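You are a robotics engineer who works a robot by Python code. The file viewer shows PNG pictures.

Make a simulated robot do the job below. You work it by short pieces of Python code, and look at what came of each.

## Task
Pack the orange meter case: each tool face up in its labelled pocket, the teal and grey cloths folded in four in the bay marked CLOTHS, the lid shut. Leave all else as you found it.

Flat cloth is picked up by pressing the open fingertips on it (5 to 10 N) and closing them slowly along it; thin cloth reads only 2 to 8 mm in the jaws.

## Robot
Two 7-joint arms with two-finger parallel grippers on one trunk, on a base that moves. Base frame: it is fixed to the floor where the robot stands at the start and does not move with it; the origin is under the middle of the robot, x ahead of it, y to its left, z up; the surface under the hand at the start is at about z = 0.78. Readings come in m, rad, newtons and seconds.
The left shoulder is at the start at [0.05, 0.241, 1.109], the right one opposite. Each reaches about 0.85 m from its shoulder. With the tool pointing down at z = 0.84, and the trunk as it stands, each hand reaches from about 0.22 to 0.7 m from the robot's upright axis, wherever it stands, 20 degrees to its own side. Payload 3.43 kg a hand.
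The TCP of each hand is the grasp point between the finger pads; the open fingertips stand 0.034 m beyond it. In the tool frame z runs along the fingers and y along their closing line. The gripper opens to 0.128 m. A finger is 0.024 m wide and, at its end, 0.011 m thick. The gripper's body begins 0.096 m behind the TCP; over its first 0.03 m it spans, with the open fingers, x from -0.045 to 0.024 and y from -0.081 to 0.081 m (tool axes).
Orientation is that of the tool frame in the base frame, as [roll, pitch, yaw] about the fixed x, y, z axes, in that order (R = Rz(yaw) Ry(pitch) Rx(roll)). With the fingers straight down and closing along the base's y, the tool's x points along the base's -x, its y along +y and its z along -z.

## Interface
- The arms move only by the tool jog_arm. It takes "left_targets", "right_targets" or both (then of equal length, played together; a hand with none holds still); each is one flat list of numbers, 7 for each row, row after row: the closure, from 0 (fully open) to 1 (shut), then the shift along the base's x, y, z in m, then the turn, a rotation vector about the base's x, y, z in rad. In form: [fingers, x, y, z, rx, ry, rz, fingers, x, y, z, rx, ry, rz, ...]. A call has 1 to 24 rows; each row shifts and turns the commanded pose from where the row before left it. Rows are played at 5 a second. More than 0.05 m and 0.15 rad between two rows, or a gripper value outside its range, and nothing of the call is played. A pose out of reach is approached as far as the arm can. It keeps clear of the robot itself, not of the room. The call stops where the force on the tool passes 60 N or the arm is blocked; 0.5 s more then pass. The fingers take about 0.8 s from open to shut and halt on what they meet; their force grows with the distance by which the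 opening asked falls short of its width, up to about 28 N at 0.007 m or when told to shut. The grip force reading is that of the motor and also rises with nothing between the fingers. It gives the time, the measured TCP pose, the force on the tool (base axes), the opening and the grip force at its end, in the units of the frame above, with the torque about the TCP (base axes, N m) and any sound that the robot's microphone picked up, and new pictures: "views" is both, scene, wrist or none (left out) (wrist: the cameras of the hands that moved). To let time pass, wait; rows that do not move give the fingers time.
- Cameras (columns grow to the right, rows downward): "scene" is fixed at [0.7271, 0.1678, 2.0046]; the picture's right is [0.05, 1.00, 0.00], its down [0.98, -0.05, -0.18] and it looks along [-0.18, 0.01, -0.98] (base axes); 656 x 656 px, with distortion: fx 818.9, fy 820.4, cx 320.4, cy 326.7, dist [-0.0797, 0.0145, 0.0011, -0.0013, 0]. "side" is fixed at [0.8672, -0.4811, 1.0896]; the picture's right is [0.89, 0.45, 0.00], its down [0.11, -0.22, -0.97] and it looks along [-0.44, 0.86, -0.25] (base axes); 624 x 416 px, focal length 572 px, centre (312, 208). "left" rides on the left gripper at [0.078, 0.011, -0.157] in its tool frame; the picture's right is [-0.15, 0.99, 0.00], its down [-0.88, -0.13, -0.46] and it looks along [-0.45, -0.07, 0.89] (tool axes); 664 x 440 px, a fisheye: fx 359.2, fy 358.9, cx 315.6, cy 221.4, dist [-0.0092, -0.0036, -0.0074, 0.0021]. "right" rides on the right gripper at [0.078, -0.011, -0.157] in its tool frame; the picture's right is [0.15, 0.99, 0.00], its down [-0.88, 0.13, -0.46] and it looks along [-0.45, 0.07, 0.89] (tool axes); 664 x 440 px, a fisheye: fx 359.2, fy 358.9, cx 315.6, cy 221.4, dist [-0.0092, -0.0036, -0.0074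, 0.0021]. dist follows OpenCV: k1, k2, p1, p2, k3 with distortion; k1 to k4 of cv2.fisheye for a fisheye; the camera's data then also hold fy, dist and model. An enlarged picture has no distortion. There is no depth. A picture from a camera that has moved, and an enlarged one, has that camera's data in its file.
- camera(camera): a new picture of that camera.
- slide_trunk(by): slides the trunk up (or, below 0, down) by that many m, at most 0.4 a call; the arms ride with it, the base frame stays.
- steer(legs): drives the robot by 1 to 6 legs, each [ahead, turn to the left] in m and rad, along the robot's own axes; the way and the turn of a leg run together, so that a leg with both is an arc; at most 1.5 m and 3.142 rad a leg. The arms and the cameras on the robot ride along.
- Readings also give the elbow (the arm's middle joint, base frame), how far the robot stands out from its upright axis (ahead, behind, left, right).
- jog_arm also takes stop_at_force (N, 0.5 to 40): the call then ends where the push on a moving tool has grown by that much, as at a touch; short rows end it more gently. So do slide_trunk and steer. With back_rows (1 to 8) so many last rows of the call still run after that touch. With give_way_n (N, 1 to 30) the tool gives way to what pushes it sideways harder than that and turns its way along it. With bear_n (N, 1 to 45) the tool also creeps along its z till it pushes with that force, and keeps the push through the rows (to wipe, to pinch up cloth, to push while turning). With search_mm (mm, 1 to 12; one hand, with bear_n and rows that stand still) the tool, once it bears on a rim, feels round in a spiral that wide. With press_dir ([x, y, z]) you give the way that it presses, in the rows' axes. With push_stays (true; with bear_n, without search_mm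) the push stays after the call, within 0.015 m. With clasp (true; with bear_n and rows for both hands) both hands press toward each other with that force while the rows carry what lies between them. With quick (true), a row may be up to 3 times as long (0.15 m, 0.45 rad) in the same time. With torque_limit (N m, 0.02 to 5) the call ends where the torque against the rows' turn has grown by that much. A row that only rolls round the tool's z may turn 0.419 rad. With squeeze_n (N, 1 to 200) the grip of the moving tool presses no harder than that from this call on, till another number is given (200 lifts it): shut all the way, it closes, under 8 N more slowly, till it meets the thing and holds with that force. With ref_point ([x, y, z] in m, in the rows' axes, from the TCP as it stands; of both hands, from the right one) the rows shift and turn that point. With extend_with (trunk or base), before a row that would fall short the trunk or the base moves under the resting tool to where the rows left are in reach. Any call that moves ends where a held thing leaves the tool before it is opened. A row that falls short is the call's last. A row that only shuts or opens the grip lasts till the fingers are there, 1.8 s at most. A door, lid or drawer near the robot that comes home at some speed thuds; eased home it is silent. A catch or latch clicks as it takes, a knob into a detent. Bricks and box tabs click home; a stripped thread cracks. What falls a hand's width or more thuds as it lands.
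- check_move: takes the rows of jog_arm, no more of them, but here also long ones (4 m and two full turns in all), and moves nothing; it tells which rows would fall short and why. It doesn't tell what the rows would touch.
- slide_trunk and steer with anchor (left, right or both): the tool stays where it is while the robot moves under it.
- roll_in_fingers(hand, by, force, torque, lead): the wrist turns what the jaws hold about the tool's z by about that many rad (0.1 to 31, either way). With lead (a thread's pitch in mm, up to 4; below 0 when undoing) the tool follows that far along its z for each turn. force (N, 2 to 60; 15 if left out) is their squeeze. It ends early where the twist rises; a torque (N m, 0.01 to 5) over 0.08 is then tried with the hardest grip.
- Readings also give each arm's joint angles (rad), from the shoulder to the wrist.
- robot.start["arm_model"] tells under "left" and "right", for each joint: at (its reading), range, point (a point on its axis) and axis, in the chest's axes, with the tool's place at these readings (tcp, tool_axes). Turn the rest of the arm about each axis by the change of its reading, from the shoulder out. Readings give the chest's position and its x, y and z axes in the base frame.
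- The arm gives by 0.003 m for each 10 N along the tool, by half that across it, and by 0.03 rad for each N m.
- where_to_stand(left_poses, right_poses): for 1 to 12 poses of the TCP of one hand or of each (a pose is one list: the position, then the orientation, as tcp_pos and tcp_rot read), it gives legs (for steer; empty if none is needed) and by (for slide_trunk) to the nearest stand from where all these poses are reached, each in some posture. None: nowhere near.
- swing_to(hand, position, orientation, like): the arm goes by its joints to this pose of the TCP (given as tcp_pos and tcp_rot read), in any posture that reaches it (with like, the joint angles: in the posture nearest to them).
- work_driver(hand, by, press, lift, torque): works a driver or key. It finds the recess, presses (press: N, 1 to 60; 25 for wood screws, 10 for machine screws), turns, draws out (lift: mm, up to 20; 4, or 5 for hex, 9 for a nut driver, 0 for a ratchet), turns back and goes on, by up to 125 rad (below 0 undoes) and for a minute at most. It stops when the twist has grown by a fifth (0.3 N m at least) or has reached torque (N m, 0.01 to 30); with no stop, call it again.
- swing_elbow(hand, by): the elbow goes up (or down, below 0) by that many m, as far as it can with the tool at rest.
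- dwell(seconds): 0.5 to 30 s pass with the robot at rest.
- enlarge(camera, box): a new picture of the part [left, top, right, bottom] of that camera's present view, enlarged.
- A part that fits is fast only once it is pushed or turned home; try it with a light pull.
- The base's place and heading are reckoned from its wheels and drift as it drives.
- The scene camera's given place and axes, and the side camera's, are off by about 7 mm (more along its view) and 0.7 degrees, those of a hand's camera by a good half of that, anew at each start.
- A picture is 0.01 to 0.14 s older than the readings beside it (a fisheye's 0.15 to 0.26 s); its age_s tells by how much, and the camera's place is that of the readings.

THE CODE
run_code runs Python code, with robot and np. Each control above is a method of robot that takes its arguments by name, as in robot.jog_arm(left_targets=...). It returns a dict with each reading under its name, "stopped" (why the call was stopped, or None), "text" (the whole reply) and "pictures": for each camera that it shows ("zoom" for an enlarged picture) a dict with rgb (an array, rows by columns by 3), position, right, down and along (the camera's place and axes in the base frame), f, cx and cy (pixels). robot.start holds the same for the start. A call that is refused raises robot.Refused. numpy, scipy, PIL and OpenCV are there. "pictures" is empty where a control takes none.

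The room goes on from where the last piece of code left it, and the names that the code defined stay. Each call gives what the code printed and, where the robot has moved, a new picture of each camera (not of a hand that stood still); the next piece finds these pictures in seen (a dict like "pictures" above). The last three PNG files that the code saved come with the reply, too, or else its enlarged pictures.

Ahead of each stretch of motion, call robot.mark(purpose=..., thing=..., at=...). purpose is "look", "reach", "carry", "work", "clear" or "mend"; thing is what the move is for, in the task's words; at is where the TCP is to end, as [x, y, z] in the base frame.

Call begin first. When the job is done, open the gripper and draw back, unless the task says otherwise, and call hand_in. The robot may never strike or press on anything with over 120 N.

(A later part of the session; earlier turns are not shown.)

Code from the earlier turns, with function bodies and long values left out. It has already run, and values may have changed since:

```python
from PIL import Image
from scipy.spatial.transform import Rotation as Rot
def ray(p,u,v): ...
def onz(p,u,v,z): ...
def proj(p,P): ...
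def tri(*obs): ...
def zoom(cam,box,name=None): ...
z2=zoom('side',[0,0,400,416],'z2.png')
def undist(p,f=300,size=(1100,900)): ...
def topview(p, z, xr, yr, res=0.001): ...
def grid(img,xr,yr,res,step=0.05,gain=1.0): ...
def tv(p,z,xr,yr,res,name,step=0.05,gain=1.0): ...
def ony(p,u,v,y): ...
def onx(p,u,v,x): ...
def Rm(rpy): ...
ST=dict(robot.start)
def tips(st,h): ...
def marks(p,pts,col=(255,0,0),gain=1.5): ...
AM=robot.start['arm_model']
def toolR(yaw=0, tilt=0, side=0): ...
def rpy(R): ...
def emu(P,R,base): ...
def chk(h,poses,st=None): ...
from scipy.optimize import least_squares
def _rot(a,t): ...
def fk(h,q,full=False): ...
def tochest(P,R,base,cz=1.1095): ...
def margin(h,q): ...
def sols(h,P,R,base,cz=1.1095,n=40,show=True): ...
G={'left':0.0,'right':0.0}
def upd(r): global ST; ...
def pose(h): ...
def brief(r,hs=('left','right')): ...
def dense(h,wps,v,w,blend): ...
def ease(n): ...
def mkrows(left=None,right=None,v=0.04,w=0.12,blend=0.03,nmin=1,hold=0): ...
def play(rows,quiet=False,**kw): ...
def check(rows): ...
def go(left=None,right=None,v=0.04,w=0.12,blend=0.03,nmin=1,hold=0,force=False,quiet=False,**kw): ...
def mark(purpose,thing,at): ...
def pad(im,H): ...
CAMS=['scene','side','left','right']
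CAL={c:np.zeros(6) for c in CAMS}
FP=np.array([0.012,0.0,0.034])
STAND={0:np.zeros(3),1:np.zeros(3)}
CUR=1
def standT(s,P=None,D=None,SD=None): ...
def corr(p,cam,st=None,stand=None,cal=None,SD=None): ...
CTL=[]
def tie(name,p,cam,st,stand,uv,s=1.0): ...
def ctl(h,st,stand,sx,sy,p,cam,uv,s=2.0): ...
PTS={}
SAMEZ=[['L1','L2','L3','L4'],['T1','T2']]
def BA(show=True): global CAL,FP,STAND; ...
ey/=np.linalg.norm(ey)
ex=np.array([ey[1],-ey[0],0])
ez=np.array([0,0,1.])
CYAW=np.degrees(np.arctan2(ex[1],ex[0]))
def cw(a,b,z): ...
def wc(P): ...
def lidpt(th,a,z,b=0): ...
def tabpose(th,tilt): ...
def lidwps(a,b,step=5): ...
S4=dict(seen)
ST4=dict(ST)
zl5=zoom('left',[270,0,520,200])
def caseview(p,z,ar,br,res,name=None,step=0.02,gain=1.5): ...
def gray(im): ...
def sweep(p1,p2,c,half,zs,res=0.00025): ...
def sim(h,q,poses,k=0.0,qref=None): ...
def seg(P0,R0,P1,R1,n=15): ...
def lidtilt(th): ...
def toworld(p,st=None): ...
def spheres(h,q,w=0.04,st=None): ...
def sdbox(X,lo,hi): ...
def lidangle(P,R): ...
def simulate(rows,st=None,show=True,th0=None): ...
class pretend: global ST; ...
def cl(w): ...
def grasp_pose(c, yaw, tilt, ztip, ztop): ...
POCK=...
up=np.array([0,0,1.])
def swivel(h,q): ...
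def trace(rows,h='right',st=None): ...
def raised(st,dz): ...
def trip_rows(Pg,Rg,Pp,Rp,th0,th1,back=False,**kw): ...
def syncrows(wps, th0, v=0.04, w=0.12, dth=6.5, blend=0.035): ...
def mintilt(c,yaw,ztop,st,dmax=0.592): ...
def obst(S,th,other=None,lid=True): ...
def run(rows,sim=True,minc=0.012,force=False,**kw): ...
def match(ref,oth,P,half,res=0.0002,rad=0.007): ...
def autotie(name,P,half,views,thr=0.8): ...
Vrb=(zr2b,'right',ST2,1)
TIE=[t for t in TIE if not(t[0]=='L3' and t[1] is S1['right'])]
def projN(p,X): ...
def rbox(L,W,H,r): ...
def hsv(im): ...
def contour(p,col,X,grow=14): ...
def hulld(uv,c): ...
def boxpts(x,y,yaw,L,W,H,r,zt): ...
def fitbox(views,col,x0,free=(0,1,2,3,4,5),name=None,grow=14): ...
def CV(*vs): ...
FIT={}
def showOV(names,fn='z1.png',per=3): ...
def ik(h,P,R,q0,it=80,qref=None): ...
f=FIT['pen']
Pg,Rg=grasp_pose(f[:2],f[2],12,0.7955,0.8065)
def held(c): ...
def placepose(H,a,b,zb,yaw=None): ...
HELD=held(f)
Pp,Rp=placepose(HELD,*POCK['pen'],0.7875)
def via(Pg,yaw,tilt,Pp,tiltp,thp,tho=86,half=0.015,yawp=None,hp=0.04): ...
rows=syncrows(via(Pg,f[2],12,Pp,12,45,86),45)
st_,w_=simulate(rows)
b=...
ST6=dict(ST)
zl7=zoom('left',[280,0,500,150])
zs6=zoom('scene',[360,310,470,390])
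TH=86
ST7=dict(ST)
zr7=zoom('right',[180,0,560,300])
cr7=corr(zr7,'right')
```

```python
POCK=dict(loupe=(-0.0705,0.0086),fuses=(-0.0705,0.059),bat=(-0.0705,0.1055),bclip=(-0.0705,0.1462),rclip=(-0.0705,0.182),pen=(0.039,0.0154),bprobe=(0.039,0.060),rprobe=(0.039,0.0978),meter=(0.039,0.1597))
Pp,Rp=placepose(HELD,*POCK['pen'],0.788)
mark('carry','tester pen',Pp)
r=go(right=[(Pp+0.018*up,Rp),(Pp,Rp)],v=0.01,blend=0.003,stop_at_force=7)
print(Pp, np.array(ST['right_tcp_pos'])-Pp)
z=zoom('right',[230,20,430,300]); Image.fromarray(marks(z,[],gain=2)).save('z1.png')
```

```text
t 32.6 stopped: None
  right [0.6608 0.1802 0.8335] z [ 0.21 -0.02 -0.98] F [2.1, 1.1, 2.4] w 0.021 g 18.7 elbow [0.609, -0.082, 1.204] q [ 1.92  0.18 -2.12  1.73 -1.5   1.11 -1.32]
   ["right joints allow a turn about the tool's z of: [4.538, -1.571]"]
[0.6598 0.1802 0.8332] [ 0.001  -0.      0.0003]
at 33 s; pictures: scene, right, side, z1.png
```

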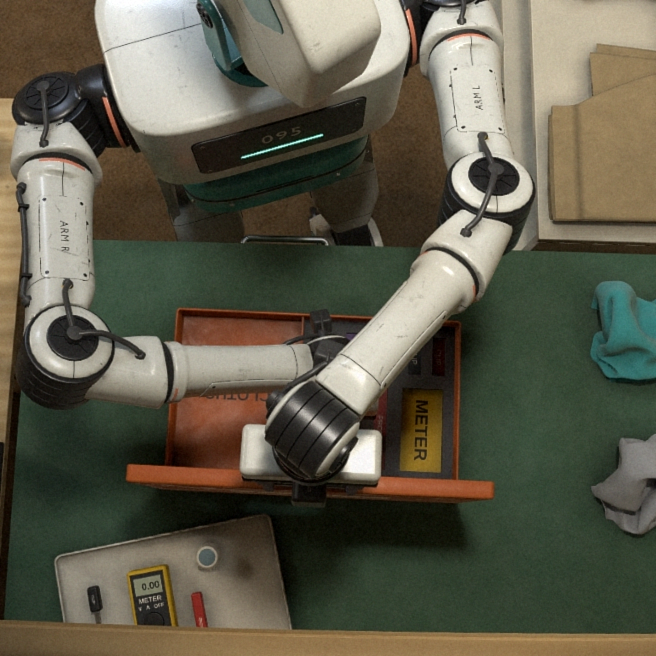

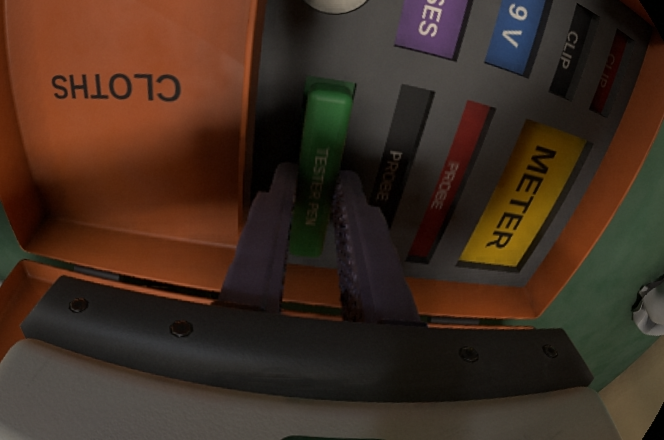

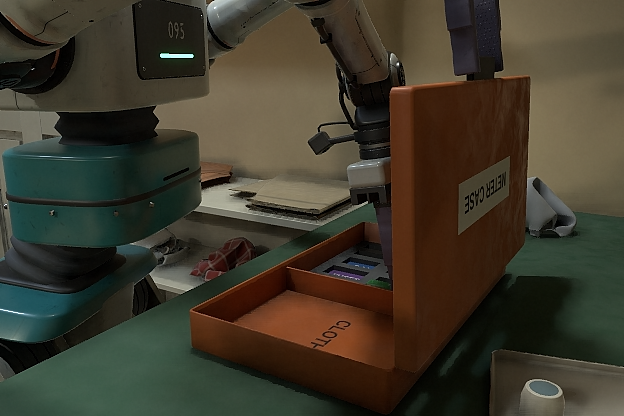

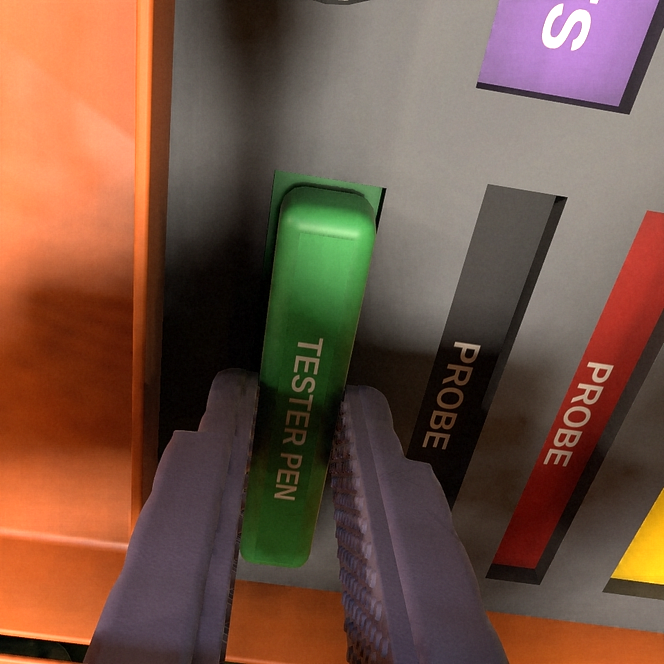

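```python
def release(w,extra=0.007):
    g=cl(ST['right_width']+extra); return play({'right':np.array([[g,0,0,0,0,0,0]],float)},quiet=True)
def back_plan(Pg,yaw,tilt,Pp,tiltp,wopen,yawp=None,hg=0.04,ths=(75,70,65,60,55,50,45,40,35),minc=0.025,show=True):
    for thp in ths:
        v=via(Pg,yaw,tilt,Pp,tiltp,thp,TH,yawp=yawp)[::-1]; v[-1]=(Pg+hg*up,)+v[-1][1:]
        v=[(P,R,(G['right'] if i<1 else cl(wopen) if i>=2 else None),t) for i,(P,R,g,t) in enumerate(v)]
        rows=syncrows(v,TH); st,w=simulate(rows,show=False)
        with pretend(st): st2,w2=simulate(mkrows(right=[(Pg,toolR(yaw,tilt))]),show=False)
        if min(w['Rlid'][0]+0.008,w2['Rlid'][0],w['Rarm'][0]+0.01,w2['Rarm'][0])>minc: break
    print('lid to',thp,{k:v for k,v in w2.items() if v[0]<0.05})
    return rows,thp
Pl,Rl=grasp_pose((0.8457,0.0048),-10,0,0.7965,0.814)
mark('clear','tester pen',Pp+0.04*up)
r=release(0.022)
rows,thp=back_plan(Pl,-10,0,Pp,12,0.06)
mark('reach','loupe',Pl)
r=run(rows); TH=thp
z=zoom('right',[200,60,460,320]); cz=corr(z,'right'); tv(cz,0.814,(0.80,0.89),(-0.04,0.05),0.00015,'z1.png',0.01,1.5)
z2=zoom('left',[270,0,400,150]); Image.fromarray(marks(z2,[],gain=2.5)).save('z2.png')
```

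```text
lid to 35 {'Llshelf': (0.041, 'elbow', 1, 35)}
rows 23 ikerr 0.0 margin {'right': np.float64(0.26), 'left': np.float64(0.19)} {'Rlid': (0.009, 'finger', 11, 74), 'Llshelf': (0.041, 'elbow', 22, 35)} elbowR [ 0.617 -0.182  1.161] elbowL [0.418 0.471 1.284]
Traceback (most recent call last):
  File "code37", line 18, in <module>
    r=run(rows); TH=thp
  File "code29", line 19, in run
    if bad and not force: raise RuntimeError(('too near',bad))
                          ^^^^^^^^^^^^^^^^^^^^^^^^^^^^^^^^^^^^
RuntimeError: ('too near', {'Rlid': (0.009, 'finger', 11, 74)})
at 33 s; pictures: scene, right, side
```

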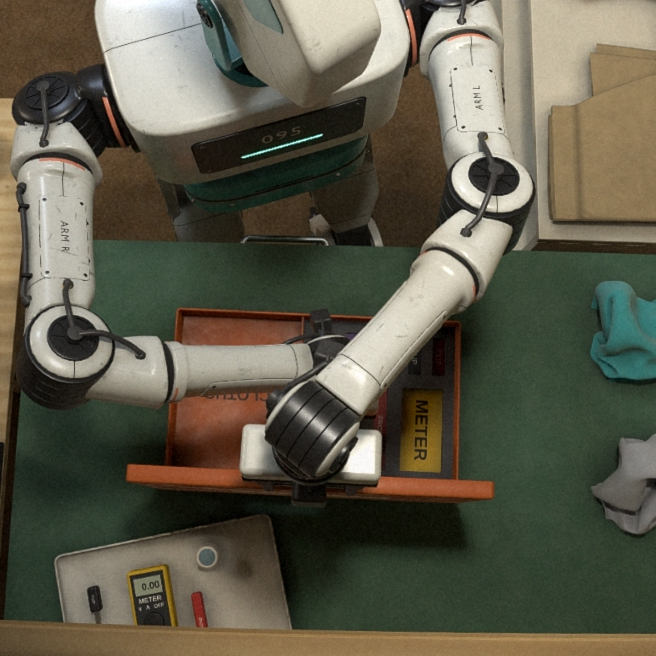

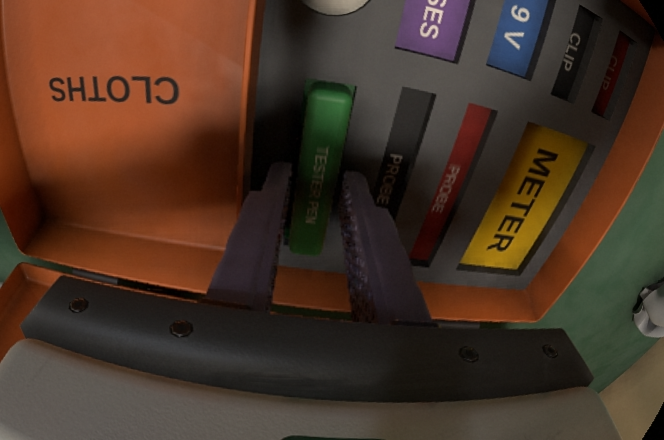

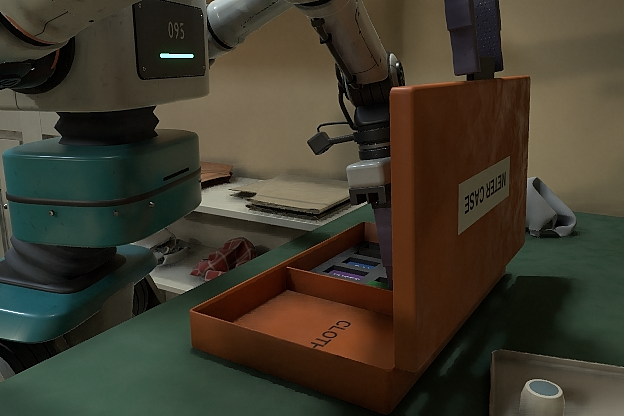

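```python
def back_plan(Pg,yaw,tilt,Pp,tiltp,wopen,yawp=None,hg=0.04,ths=(70,65,60,55,50,45,40,35),minc=0.025,show=True):
    w0=0.128*(1-G['right'])
    for thp in ths:
        v=via(Pg,yaw,tilt,Pp,tiltp,thp,TH,yawp=yawp,half=min(w0,wopen,0.036)/2)[::-1]; v[-1]=(Pg+hg*up,)+v[-1][1:]
        gs=[G['right'],G['right']]+[cl(min(w0,wopen,0.036))]*3+[cl(wopen)]*2
        v=[(P,R,g,t) for g,(P,R,_,t) in zip(gs,v)]
        rows=syncrows(v,TH); st,w=simulate(rows,show=False)
        with pretend(st): st2,w2=simulate(mkrows(right=[(Pg,toolR(yaw,tilt))]),show=False)
        if min(w['Rlid'][0]+0.008,w2['Rlid'][0],w['Rarm'][0]+0.01,w2['Rarm'][0])>minc: break
    print('lid to',thp,{k:v for k,v in w2.items() if v[0]<0.05})
    return rows,thp
rows,thp=back_plan(Pl,-10,0,Pp,12,0.06)
mark('reach','loupe',Pl)
r=run(rows); TH=thp
z=zoom('right',[200,60,460,320]); cz=corr(z,'right'); tv(cz,0.814,(0.80,0.89),(-0.04,0.05),0.00015,'z1.png',0.01,1.5)
z2=zoom('left',[270,0,400,150]); Image.fromarray(marks(z2,[],gain=2.5)).save('z2.png')
```

```text
lid to 70 {'Rlid': (0.041, 'cam', 0, 70)}
rows 20 ikerr 0.0 margin {'right': np.float64(0.26), 'left': np.float64(0.19)} {'Rlid': (0.023, 'finger', 11, 82)} elbowR [ 0.617 -0.182  1.161] elbowL [0.444 0.414 1.28 ]
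t 37.9 stopped: None
  right [0.8461 0.0052 0.8706] z [-0. -0. -1.] F [0.5, 0.6, 0.0] w 0.0602 g 0.0 elbow [0.615, -0.177, 1.169] q [ 1.82  0.49 -2.09  1.08 -1.18  1.34 -2.23]
  left [0.6643 0.1642 1.0975] z [ 0.26 -0.02 -0.97] F [2.7, 0.1, -1.2] w 0.08 g 17.4 elbow [0.468, 0.422, 1.235] q [ 1.97  0.07 -1.37  1.38 -1.44  1.72 -2.13]
   ["left joints allow a turn about the tool's z of: [0.873, -5.236]", "right joints allow a turn about the tool's z of: [5.236, -0.698]"]
at 38 s; pictures: scene, right, left, side, z1.png, z2.png
```

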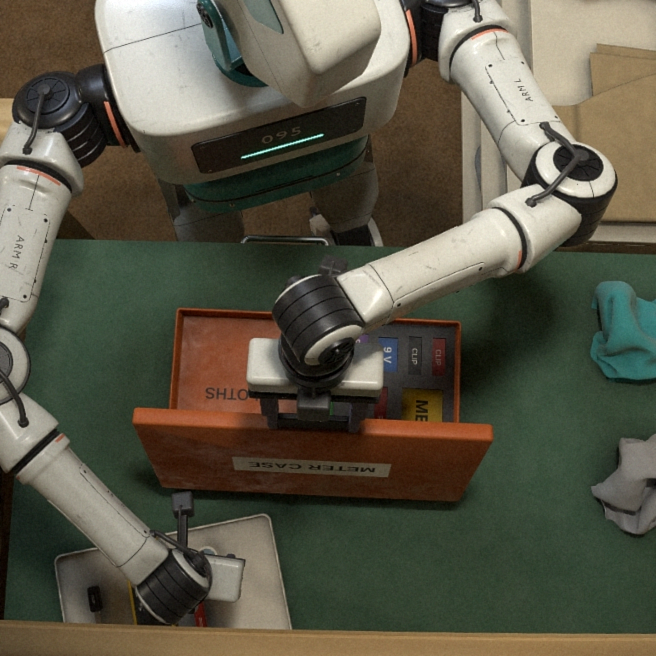

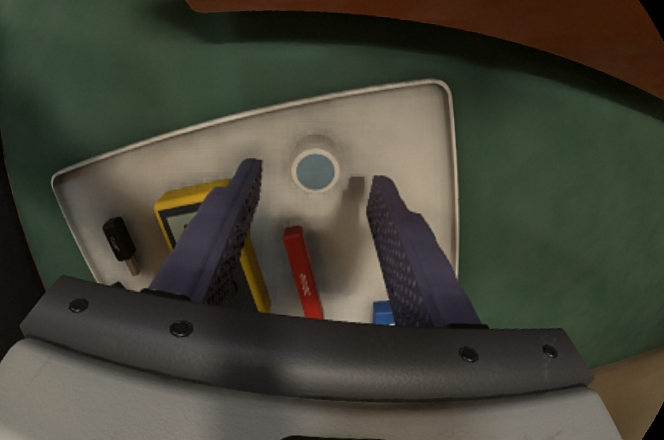

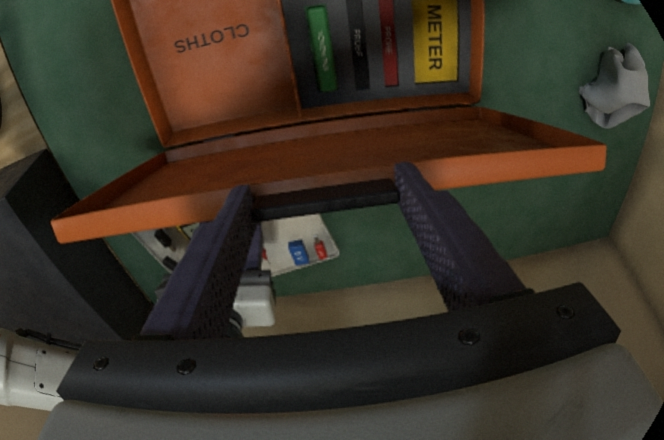

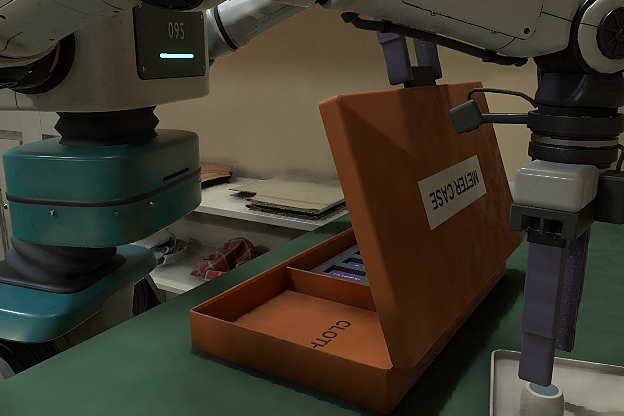

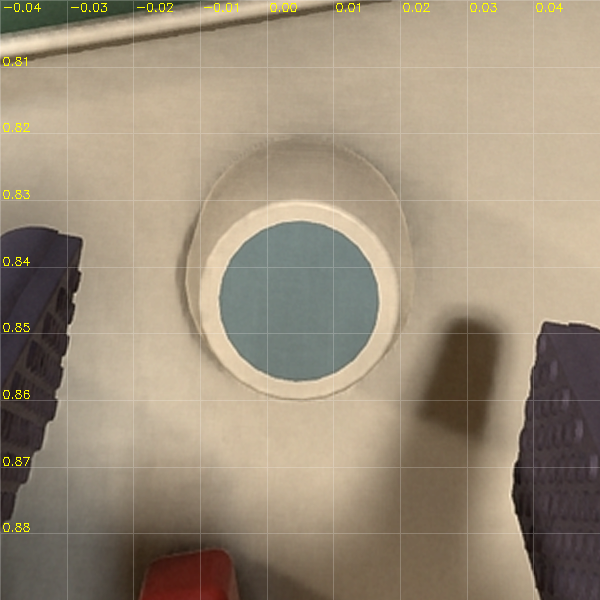

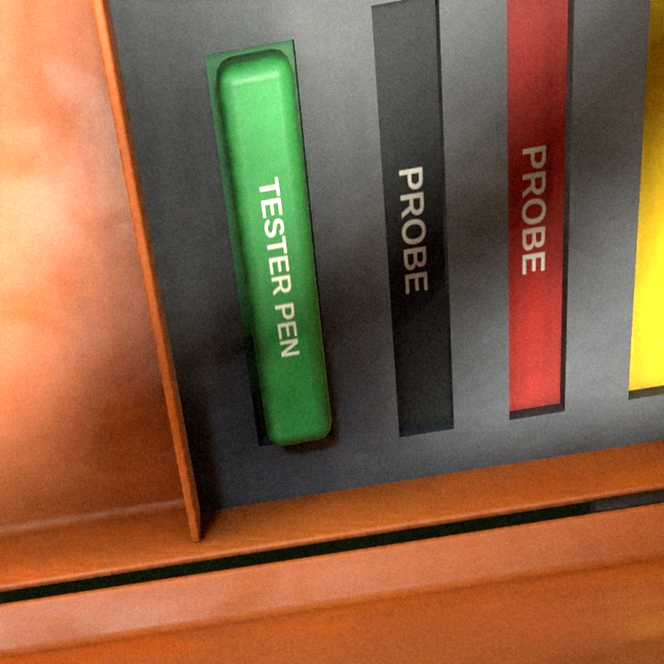

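```python
Pl,Rl=grasp_pose((0.8452,0.0048),-10,0,0.7965,0.814)
r=go(right=[(Pl+0.02*up,Rl,cl(0.056)),(Pl,Rl,cl(0.052))],v=0.016,blend=0.005)
r=play({'right':np.array([[1,0,0,0,0,0,0]],float)},squeeze_n=16)
HELD=held([0.8452,0.0048,-10,0.036,0.036,0.028,0,0.814]); print(HELD[0])
Pp,Rp=placepose(HELD,*POCK['loupe'],0.788,yaw=-75)
v=via(Pl,-10,0,Pp,0,TH,86,half=0.018,yawp=-75)
v[4]=(v[4][0],toolR(-30,3,-6),None,86); v[5]=((0.575,0.10,0.895),toolR(-62,0),None,86)
rows=syncrows(v,TH); st_,w_=simulate(rows)
if 0.03<ST['right_width']<0.04:
    mark('carry','loupe',Pp)
    r=run(rows); TH=86
    z=zoom('right',[130,0,530,330]); cz=corr(z,'right'); Image.fromarray(marks(z,[],gain=2)).save('z1.png')
    caseview(cz,0.7955,(-0.13,0.05),(-0.05,0.13),0.00025,'z2.png',0.01,gain=2)
```

```text
t 38.8 stopped: None
  right [0.8447 0.0045 0.8296] z [-0.  0. -1.] F [1.2, 0.4, -0.1] w 0.052 g 0.0 elbow [0.619, -0.176, 1.148] q [ 1.74  0.49 -2.1   1.07 -1.21  1.27 -2.23]
   ["right joints allow a turn about the tool's z of: [5.236, -0.698]"]
t 40.5 stopped: None
  right [0.8457 0.0044 0.8304] z [ 0.  0. -1.] F [0.0, 0.5, -1.0] w 0.0348 g 14.2 elbow [0.619, -0.176, 1.149] q [ 1.75  0.49 -2.09  1.07 -1.21  1.27 -2.23]
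   ["right joints allow a turn about the tool's z of: [5.236, -0.698]"]
[0.0006 0.0002 0.0444]
rows 22 ikerr 0.0 margin {'right': np.float64(0.26), 'left': np.float64(0.19)} {'Rlid': (0.023, 'finger', 8, 82)} elbowR [ 0.595 -0.087  1.245] elbowL [0.467 0.332 1.256]
rows 22 ikerr 0.0 margin {'right': np.float64(0.26), 'left': np.float64(0.19)} {'Rlid': (0.023, 'finger', 8, 82)} elbowR [ 0.595 -0.087  1.245] elbowL [0.467 0.332 1.256]
t 45.4 stopped: None
  right [0.5536 0.1824 0.8722] z [-0. -0. -1.] F [0.0, -0.7, -0.8] w 0.0348 g 13.6 elbow [0.581, -0.073, 1.265] q [ 2.13  0.13 -2.13  1.92 -1.12  0.99 -0.08]
  left [0.7359 0.158  1.1093] z [ 0.19 -0.02 -0.98] F [-1.0, 0.0, -4.5] w 0.08 g 17.9 elbow [0.478, 0.345, 1.235] q [ 1.99 -0.18 -1.41  0.78 -1.45  1.77 -2.48]
   ["left joints allow a turn about the tool's z of: [0.524, -5.585]", "right joints allow a turn about the tool's z of: [3.142, -2.967]"]
at 45 s; pictures: scene, right, left, side, z1.png, z2.png
```

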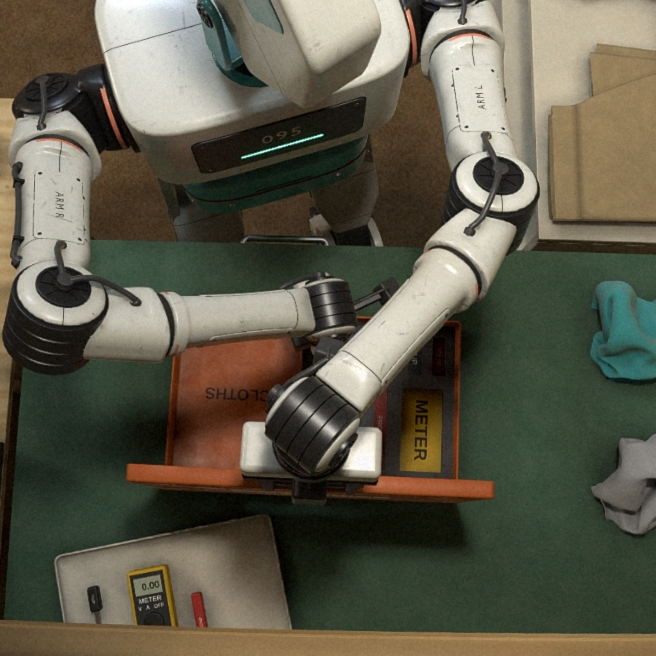

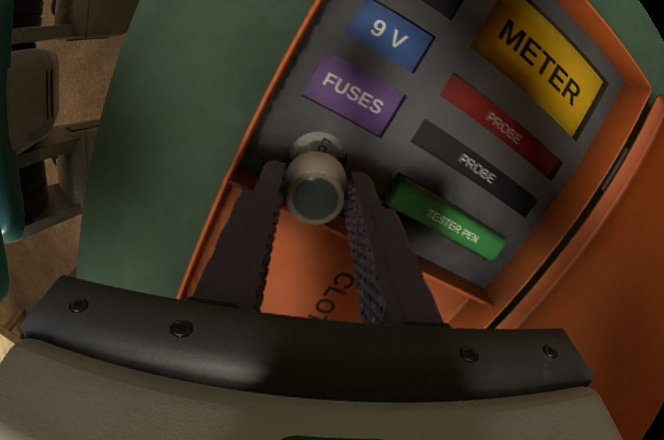

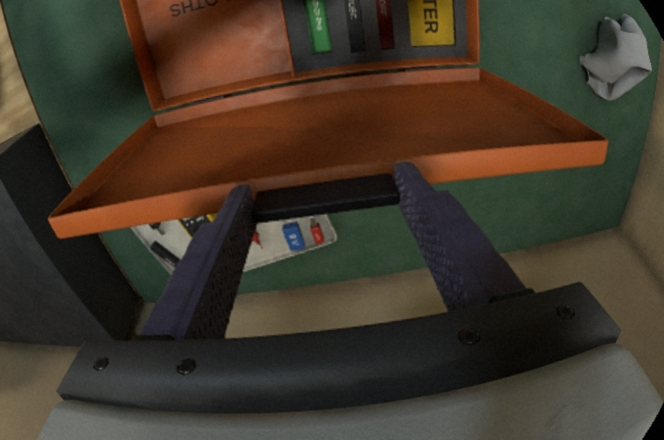

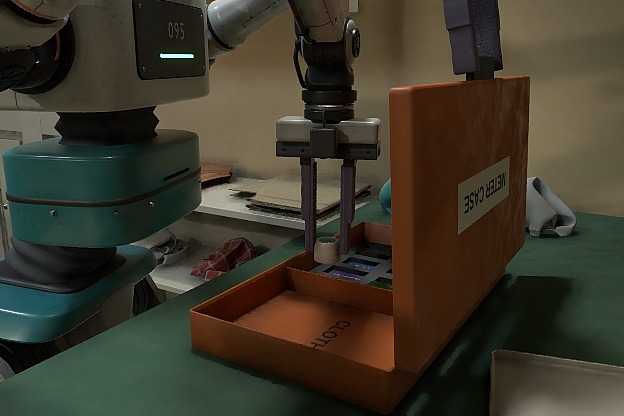

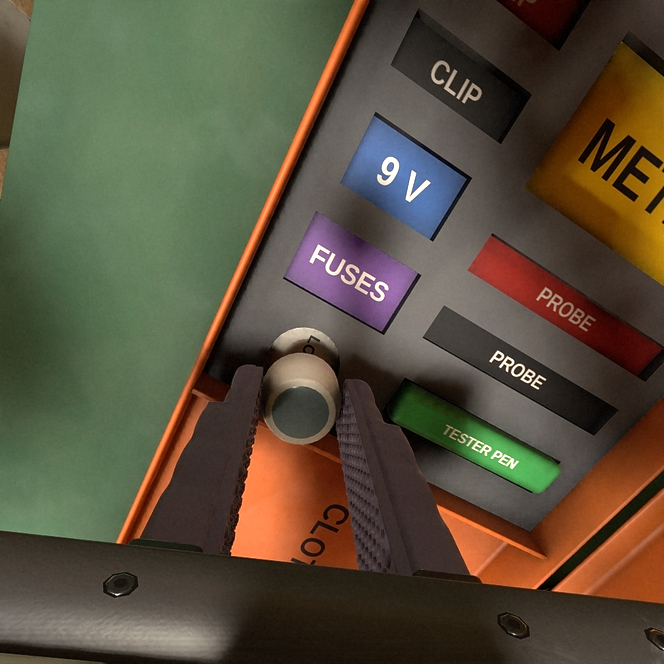

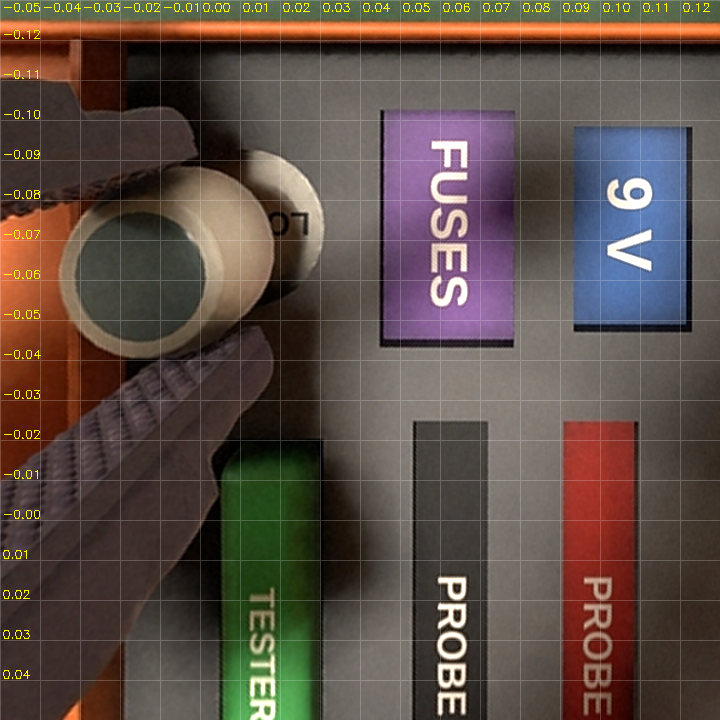

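```python
def caseshift(now=None):
    now=now or seen; out=[]
    for cam,a,b,zz in[('scene',-0.119,-0.205,0.825),('scene',-0.119,0.205,0.825),('side',-0.119,-0.205,0.825)]:
        P=cw(a,b,zz); Q,mx=match(corr(S4[cam],cam),corr(now[cam],cam),P,(0.015,0.015),res=0.0004,rad=0.01); out.append((cam,round(mx,2),((wc(Q)-wc(P))[:2]*1000).round(1).tolist()))
    print(out)
caseshift()
zs8=zoom('scene',[160,290,260,390]); Image.fromarray(np.hstack([caseview(corr(S4['scene'],'scene'),0.825,(-0.14,-0.08),(-0.23,-0.15),0.0002,None,0.01),caseview(corr(zs8,'scene'),0.825,(-0.14,-0.08),(-0.23,-0.15),0.0002,None,0.01)])).save('z1.png')
ST8=dict(ST); zr8=z
```

```text
[('scene', 0.36, [0.6, 8.6]), ('scene', 0.65, [1.0, -0.4]), ('side', 0.99, [-0.2, -0.4])]
at 45 s; pictures: z1.png
```

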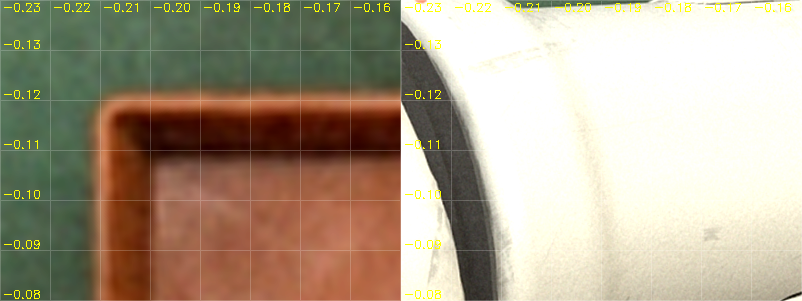

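```python
P,R=pose('right'); top=P+R@HELD[0]+0.028*up; print('loupe top predicted',wc(top))
zz=zoom('right',[250,90,390,250]); czz=corr(zz,'right')
i1=caseview(czz,top[2],(-0.1,-0.04),(-0.02,0.04),0.0001,None,0.005,gain=2.5)
i2=caseview(czz,0.7955,(-0.1,-0.04),(-0.02,0.04),0.0001,None,0.005,gain=2.5)
Image.fromarray(np.hstack([i1,i2])).save('z1.png')
V7=(zr7,'right',ST7,1); V8=(zr8,'right',ST8,1); V5=(zl5,'left',ST4,1); V6=(zl7,'left',ST6,1); VS6=(zs6,'scene',ST6,1)
for nm,k,hf in[('Pfus','fuses',(0.02,0.007)),('Pbat','bat',(0.014,0.007)),('Pbcl','bclip',(0.013,0.004)),('Prpr','rprobe',(0.018,0.004)),('Pbpr','bprobe',(0.018,0.004)),('Pmet','meter',(0.03,0.012))]:
    autotie(nm,cw(*POCK[k],0.7875),hf,[V7,V8,V5,V6,VS6],0.75)
```

```text
loupe top predicted [-0.0717  0.009   0.8558]
Pfus [('right', 1.0, [-0.0, -0.0]), ('right', 0.89, [-2.0, 2.6]), ('left', 0.85, [-0.2, -0.9]), ('left', 0.87, [0.8, -1.1]), ('scene', 0.21, [5.0, 7.2])]
Pbat [('right', 1.0, [0.0, -0.0]), ('right', 0.98, [-1.9, 2.6]), ('left', 0.92, [-0.2, -0.7]), ('left', 0.89, [0.7, -0.9]), ('scene', 0.88, [0.2, -0.7])]
Pbcl [('right', 1.0, [0.0, 0.0]), ('right', 0.99, [-1.8, 2.4]), ('left', 0.94, [-0.3, -0.5]), ('left', 0.85, [0.7, -0.8]), ('scene', 0.82, [0.2, -0.5])]
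Prpr [('right', 1.0, [0.0, -0.0]), ('right', 0.98, [-2.1, 2.1]), ('left', 0.76, [0.1, -1.0]), ('left', 0.88, [1.1, -1.2]), ('scene', 0.0, [-7.0, -7.0])]
Pbpr [('right', 1.0, [0.0, -0.0]), ('right', 0.69, [-2.1, 2.2]), ('left', 0.57, [0.2, -1.1]), ('left', 0.72, [1.2, -1.2]), ('scene', 0.0, [-7.0, -7.0])]
Pmet [('right', 1.0, [0.0, -0.0]), ('right', 0.06, [-2.2, 1.8]), ('left', 0.81, [-0.2, -1.1]), ('left', 0.33, [0.9, -1.2]), ('scene', 0.0, [-2.9, -5.2])]
at 45 s; pictures: z1.png
```

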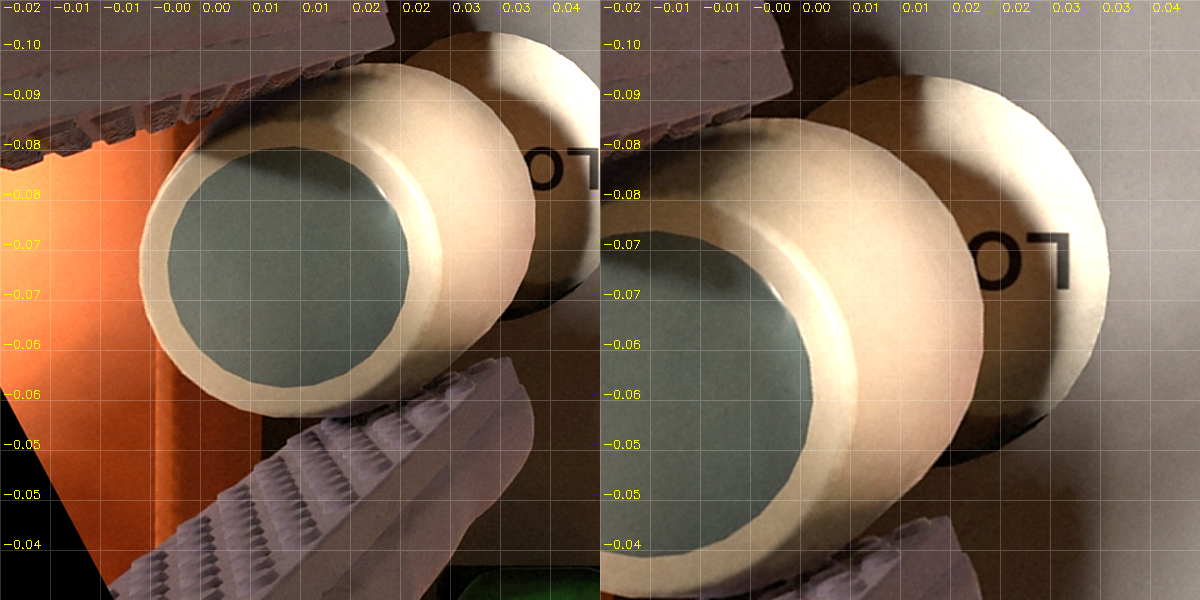

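```python
from scipy.sparse import lil_matrix
NUI={}
def key(cam,st): return (cam,)+tuple(np.round(st[cam+'_tcp_pos'],4))
def BA(show=True):
    global CAL,FP,STAND
    names=sorted({t[0] for t in TIE}); free=[s for s in STAND if s!=CUR]
    keys=sorted({key(t[2],t[3]) for t in TIE if t[2] in('left','right')}|{key(c[0],c[1]) for c in CTL})
    for n in names:
        if n not in PTS: PTS[n]=tri(*[(corr(t[1],t[2],t[3],t[4]),*t[5]) for t in TIE if t[0]==n])[0]
    def unpack(x):
        cal={c:x[6*i:6*i+6] for i,c in enumerate(CAMS)}; fp=x[24:27]; SD={CUR:np.zeros(3)}
        for i,s in enumerate(free): SD[s]=x[27+3*i:30+3*i]
        o=27+3*len(free); P={n:x[o+3*i:o+3*i+3] for i,n in enumerate(names)}; o+=3*len(names)
        return cal,fp,SD,P,{k:x[o+6*i:o+6*i+6] for i,k in enumerate(keys)}
    def res(x,det=False):
        cal,fp,SD,P,N=unpack(x); r=[]; lab=[]; cache={}
        def cc(p,cam,st,s):
            k=(id(p),s)
            if k not in cache:
                q=corr(p,cam,st,s,cal,SD)
                if cam in('left','right'):
                    e=N[key(cam,st)]; Rd=Rot.from_rotvec(e[3:]).as_matrix(); T=np.array(st[cam+'_tcp_pos'])
                    q['position']=T+e[:3]+Rd@(q['position']-T)
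                    for a in('right','down','along'): q[a]=Rd@q[a]
                cache[k]=q
            return cache[k]
        for n,p,cam,st,s,uv,sg in TIE:
            r+=list((proj(cc(p,cam,st,s),P[n])-uv)/sg); lab.append((n,cam))
        for h,st,s,sx,sy,p,cam,uv,sg in CTL:
            e=N[key(h,st)]; X=np.array(st[h+'_tcp_pos'])+e[:3]+Rot.from_rotvec(e[3:]).as_matrix()@Rm(st[h+'_tcp_rot'])@np.array([sx*fp[0],sy*(st[h+'_width']/2+fp[1]),fp[2]])
            r+=list((proj(cc(p,cam,st,s),standT(s,P=X,SD=SD))-uv)/sg); lab.append((h,cam))
        if det: return [(l,np.round(r[2*i:2*i+2],1)) for i,l in enumerate(lab)]
        for c in CAMS:
            k=1 if c in('scene','side') else 0.55
            r+=list(cal[c][:3]/(0.008*k))+list(cal[c][3:]/(0.012*k))
        r+=list((fp-[0.012,0,0.034])/0.001)
        for s in free: r+=list(SD[s]/[0.006,0.006,0.015])
        for k in keys: r+=list(N[k][:3]/0.0007)+list(N[k][3:]/0.002)
        for g in SAMEZ: r+=[(P[a][2]-P[g[0]][2])/0.0003 for a in g[1:]]
        return np.array(r)
    x0=np.concatenate([CAL[c] for c in CAMS]+[FP]+[STAND[s] for s in free]+[PTS[n] for n in names]+[NUI.get(k,np.zeros(6)) for k in keys])
    o=least_squares(res,x0,x_scale=0.001,loss='soft_l1',f_scale=2,max_nfev=15)
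    cal,fp,SD,P,N=unpack(o.x); CAL={c:v.copy() for c,v in cal.items()}; FP=fp.copy(); STAND={s:v.copy() for s,v in SD.items()}; PTS.update({n:v.copy() for n,v in P.items()}); NUI.update({k:v.copy() for k,v in N.items()})
    if show:
        print('cost',o.cost,'n',len(o.fun)); print(CAL,FP,STAND); print({n:PTS[n].round(4).tolist() for n in names})
        print([(l,e.tolist()) for l,e in res(o.x,True) if np.abs(e).max()>1.5])
        for k in keys: print(k[0],np.array(k[1:]),(N[k]*1000).round(1))
SAMEZ.append(['Pfus','Pbat','Pbcl','Prpr'])
BA()
czz=corr(zz,'right')
print('loupe top',wc(onz(czz,*proj(corr(zz,'right'),top),top[2])))
i1=caseview(czz,top[2],(-0.1,-0.04),(-0.02,0.04),0.0001,None,0.005,gain=2.5)
i2=caseview(czz,0.7955,(-0.1,-0.04),(-0.02,0.04),0.0001,None,0.005,gain=2.5)
Image.fromarray(np.hstack([i1,i2])).save('z2.png')
```

```text
cost 17.36268919214794 n 317
{'scene': array([ 0.0011, -0.0069,  0.0052,  0.0087, -0.0063,  0.0092]), 'side': array([-0.0034, -0.0004, -0.0004,  0.0009, -0.0046, -0.0045]), 'left': array([-0.0008, -0.0041,  0.0038, -0.0012,  0.0053,  0.0047]), 'right': array([-0.0038, -0.0005,  0.0036, -0.0008, -0.0039,  0.0059])} [0.0116 0.0011 0.0333] {1: array([0., 0., 0.]), 0: array([ 0.0025,  0.0005, -0.0029])}
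{'L1': [0.591, 0.0712, 0.8465], 'L2': [0.608, 0.2706, 0.8465], 'L3': [0.658, 0.2665, 0.8465], 'L4': [0.6408, 0.0668, 0.8465], 'Pbat': [0.5629, 0.2799, 0.7851], 'Pbcl': [0.5664, 0.3208, 0.7851], 'Pfus': [0.5589, 0.233, 0.7851], 'Pmet': [0.6771, 0.3243, 0.7856], 'Prpr': [0.6722, 0.2624, 0.7851], 'T1': [0.4782, 0.1417, 0.8411], 'T2': [0.485, 0.2208, 0.8411], 'bat': [0.9982, 0.0634, 0.8022], 'bcl': [0.9008, -0.1596, 0.8019], 'bpr': [0.9921, -0.1689, 0.8015], 'jar': [0.8459, 0.0055, 0.8132], 'lou': [0.8457, 0.0054, 0.8133], 'met1': [0.8823, -0.0756, 0.8131], 'met2': [0.9021, -0.0785, 0.8132], 'pen1': [0.8754, 0.0655, 0.8056], 'pen2': [0.9052, 0.0724, 0.8055], 'prb': [0.9404, -0.0058, 0.8018], 'rcl': [0.9997, 0.1011, 0.8021]}
[]
left [0.3465 0.357  1.0145] [-0.   0.2 -0.   0.2  0.   0.2]
left [0.4575 0.255  0.9598] [ 0.3  0.5  0.2 -0.1 -0.6  0.1]
left [0.4749 0.1809 0.8948] [ 0.   0.   0.  -0.1 -0.   0.2]
left [0.5638 0.1732 1.0395] [-0.1  0.1 -0.1  0.3  0.2 -0.5]
left [0.6096 0.1692 1.0725] [-0.4  0.2 -0.1  0.5  0.9 -0. ]
right [ 0.3725 -0.0136  0.9216] [-0.1 -0.  -0.1  0.1  0.   0.2]
right [ 0.5261 -0.2122  0.9698] [ 0.2 -0.2  0.   0.2 -0.2 -0.7]
right [0.5536 0.1824 0.8722] [ 1.  -1.7  0.1 -0.8 -0.7 -0.3]
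right [0.6598 0.1787 0.8725] [-0.4 -0.3 -0.2 -0.4  0.3  0.4]
right [0.7682 0.0291 0.9696] [-0.1  0.2  0.6  0.7 -0.8 -0.3]
right [0.8803 0.0657 0.8687] [-0.1  0.4 -0.5 -0.2  1.3  0.2]
loupe top [-0.0717  0.009   0.8558]
at 45 s; pictures: z2.png
```

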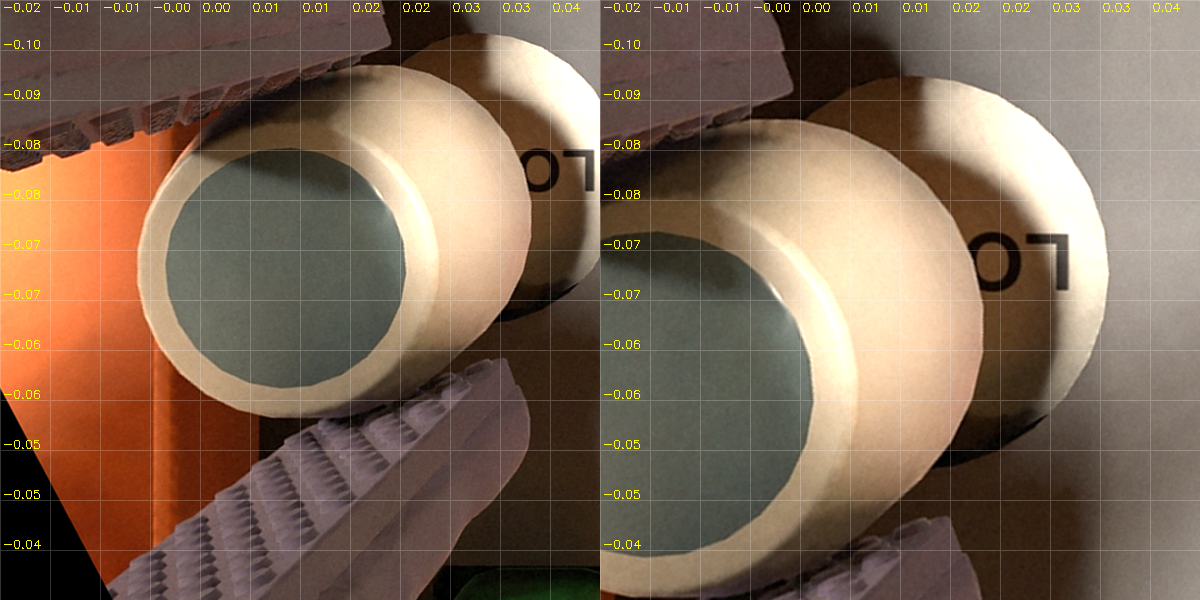

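```python
P,R=pose('right'); Pp=P+0.0004*ex+0.0024*ey; Pp[2]=0.7872+0.0444-0.0005
r=go(right=[(Pp+0.02*up,Rp),(Pp,Rp)],v=0.01,blend=0.003,stop_at_force=7)
print(Pp, np.array(ST['right_tcp_pos'])-Pp)
z=zoom('right',[250,90,390,250]); Image.fromarray(marks(z,[],gain=2.5)).save('z1.png')
z=zoom('side',[290,230,400,300]); Image.fromarray(marks(z,[],gain=2.5)).save('z2.png')
```

```text
t 47.5 stopped: None
  right [0.5548 0.1841 0.8309] z [-0. -0. -1.] F [0.4, 2.7, 2.1] w 0.0348 g 14.0 elbow [0.589, -0.057, 1.243] q [ 2.05  0.08 -2.19  1.9  -1.21  0.92 -0.04]
   ["right joints allow a turn about the tool's z of: [2.618, -2.967]"]
[0.5542 0.1848 0.8311] [ 0.0006 -0.0007 -0.0002]
at 48 s; pictures: scene, right, side, z1.png, z2.png
```

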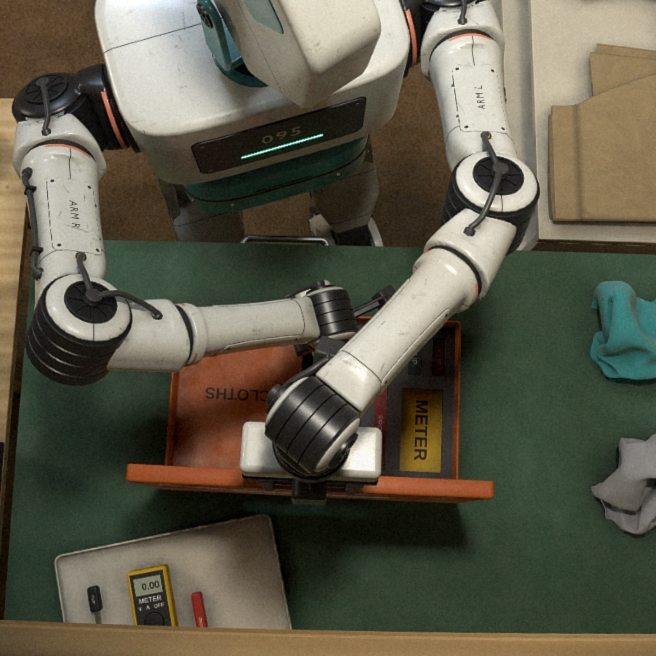

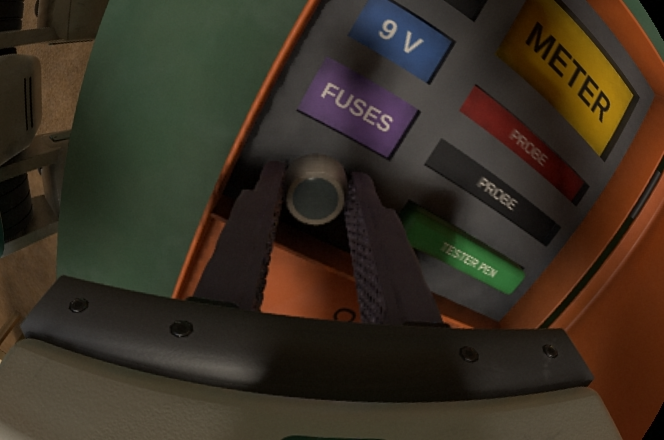

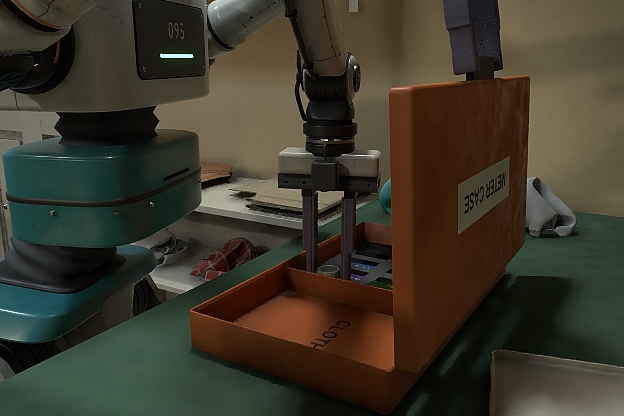

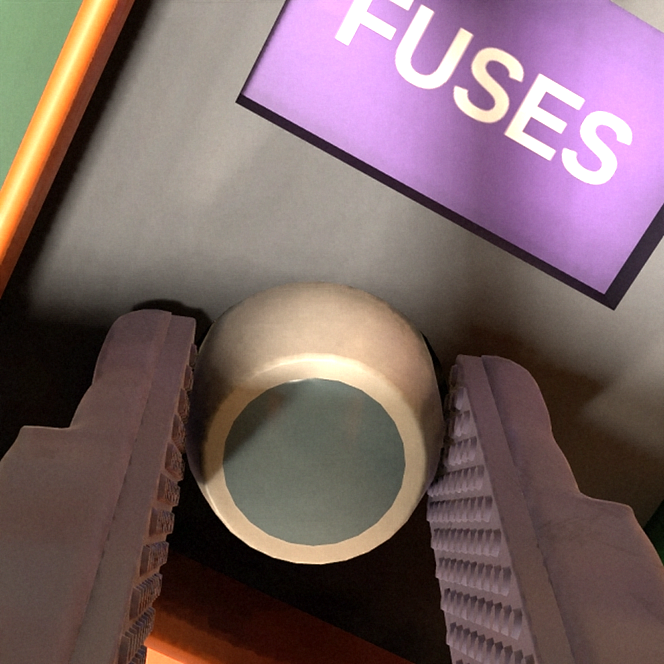

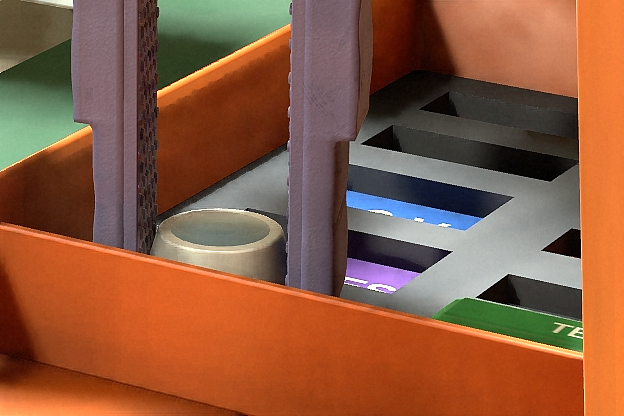

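```python
mark('clear','loupe',Pp+0.04*up)
r=release(0.035)
Pg,Rg=grasp_pose((0.9415,-0.0064),9.3,16,0.7935,0.802)
rows,thp=back_plan(Pg,9.3,16,Pp,0,0.042,yawp=-75)
mark('reach','red probe',Pg)
r=run(rows); TH=thp
zA=zoom('right',[220,40,420,320]); STA=dict(ST); cz=corr(zA,'right')
i1=tv(cz,0.802,(0.88,1.03),(-0.04,0.03),0.00017,'z1.png',0.01,1.5); i2=tv(cz,0.7935,(0.88,1.03),(-0.04,0.03),0.00017,'z1.png',0.01,1.5)
Image.fromarray(np.hstack([i1,i2])).save('z1.png')
f=fitbox([cz,corr(*Vrb)],'red',[0.9415,-0.0064,9.3,0.088,0.0145,0.017,0.003,0.802],(0,1,2,3,4,5),'rprobe',8); showOV(['rprobe'],'z2.png')
```

```text
lid to 70 {'Rlid': (0.047, 'fore', 1, 70)}
rows 25 ikerr 0.0 margin {'right': np.float64(0.25), 'left': np.float64(0.2)} {'Rlid': (0.023, 'finger', 15, 82)} elbowR [ 0.621 -0.175  1.142] elbowL [0.443 0.416 1.28 ]
t 54.7 stopped: None
  right [ 0.9354 -0.0069  0.8693] z [ 0.27  0.05 -0.96] F [-0.2, 1.3, 0.7] w 0.0408 g 0.0 elbow [0.619, -0.173, 1.152] q [ 1.76  0.48 -2.07  0.92 -1.32  1.1  -2.65]
  left [0.6639 0.1642 1.0984] z [ 0.26 -0.02 -0.97] F [3.5, 1.2, -2.8] w 0.08 g 18.0 elbow [0.468, 0.422, 1.235] q [ 1.97  0.07 -1.37  1.38 -1.44  1.72 -2.13]
   ["left joints allow a turn about the tool's z of: [0.873, -5.236]", "right joints allow a turn about the tool's z of: [5.76, -0.349]"]
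rprobe [ 0.9427 -0.0064  9.3093  0.0979  0.0149  0.0095  0.003   0.802 ] med res 0.42
at 55 s; pictures: scene, right, left, side, z1.png, z2.png
```

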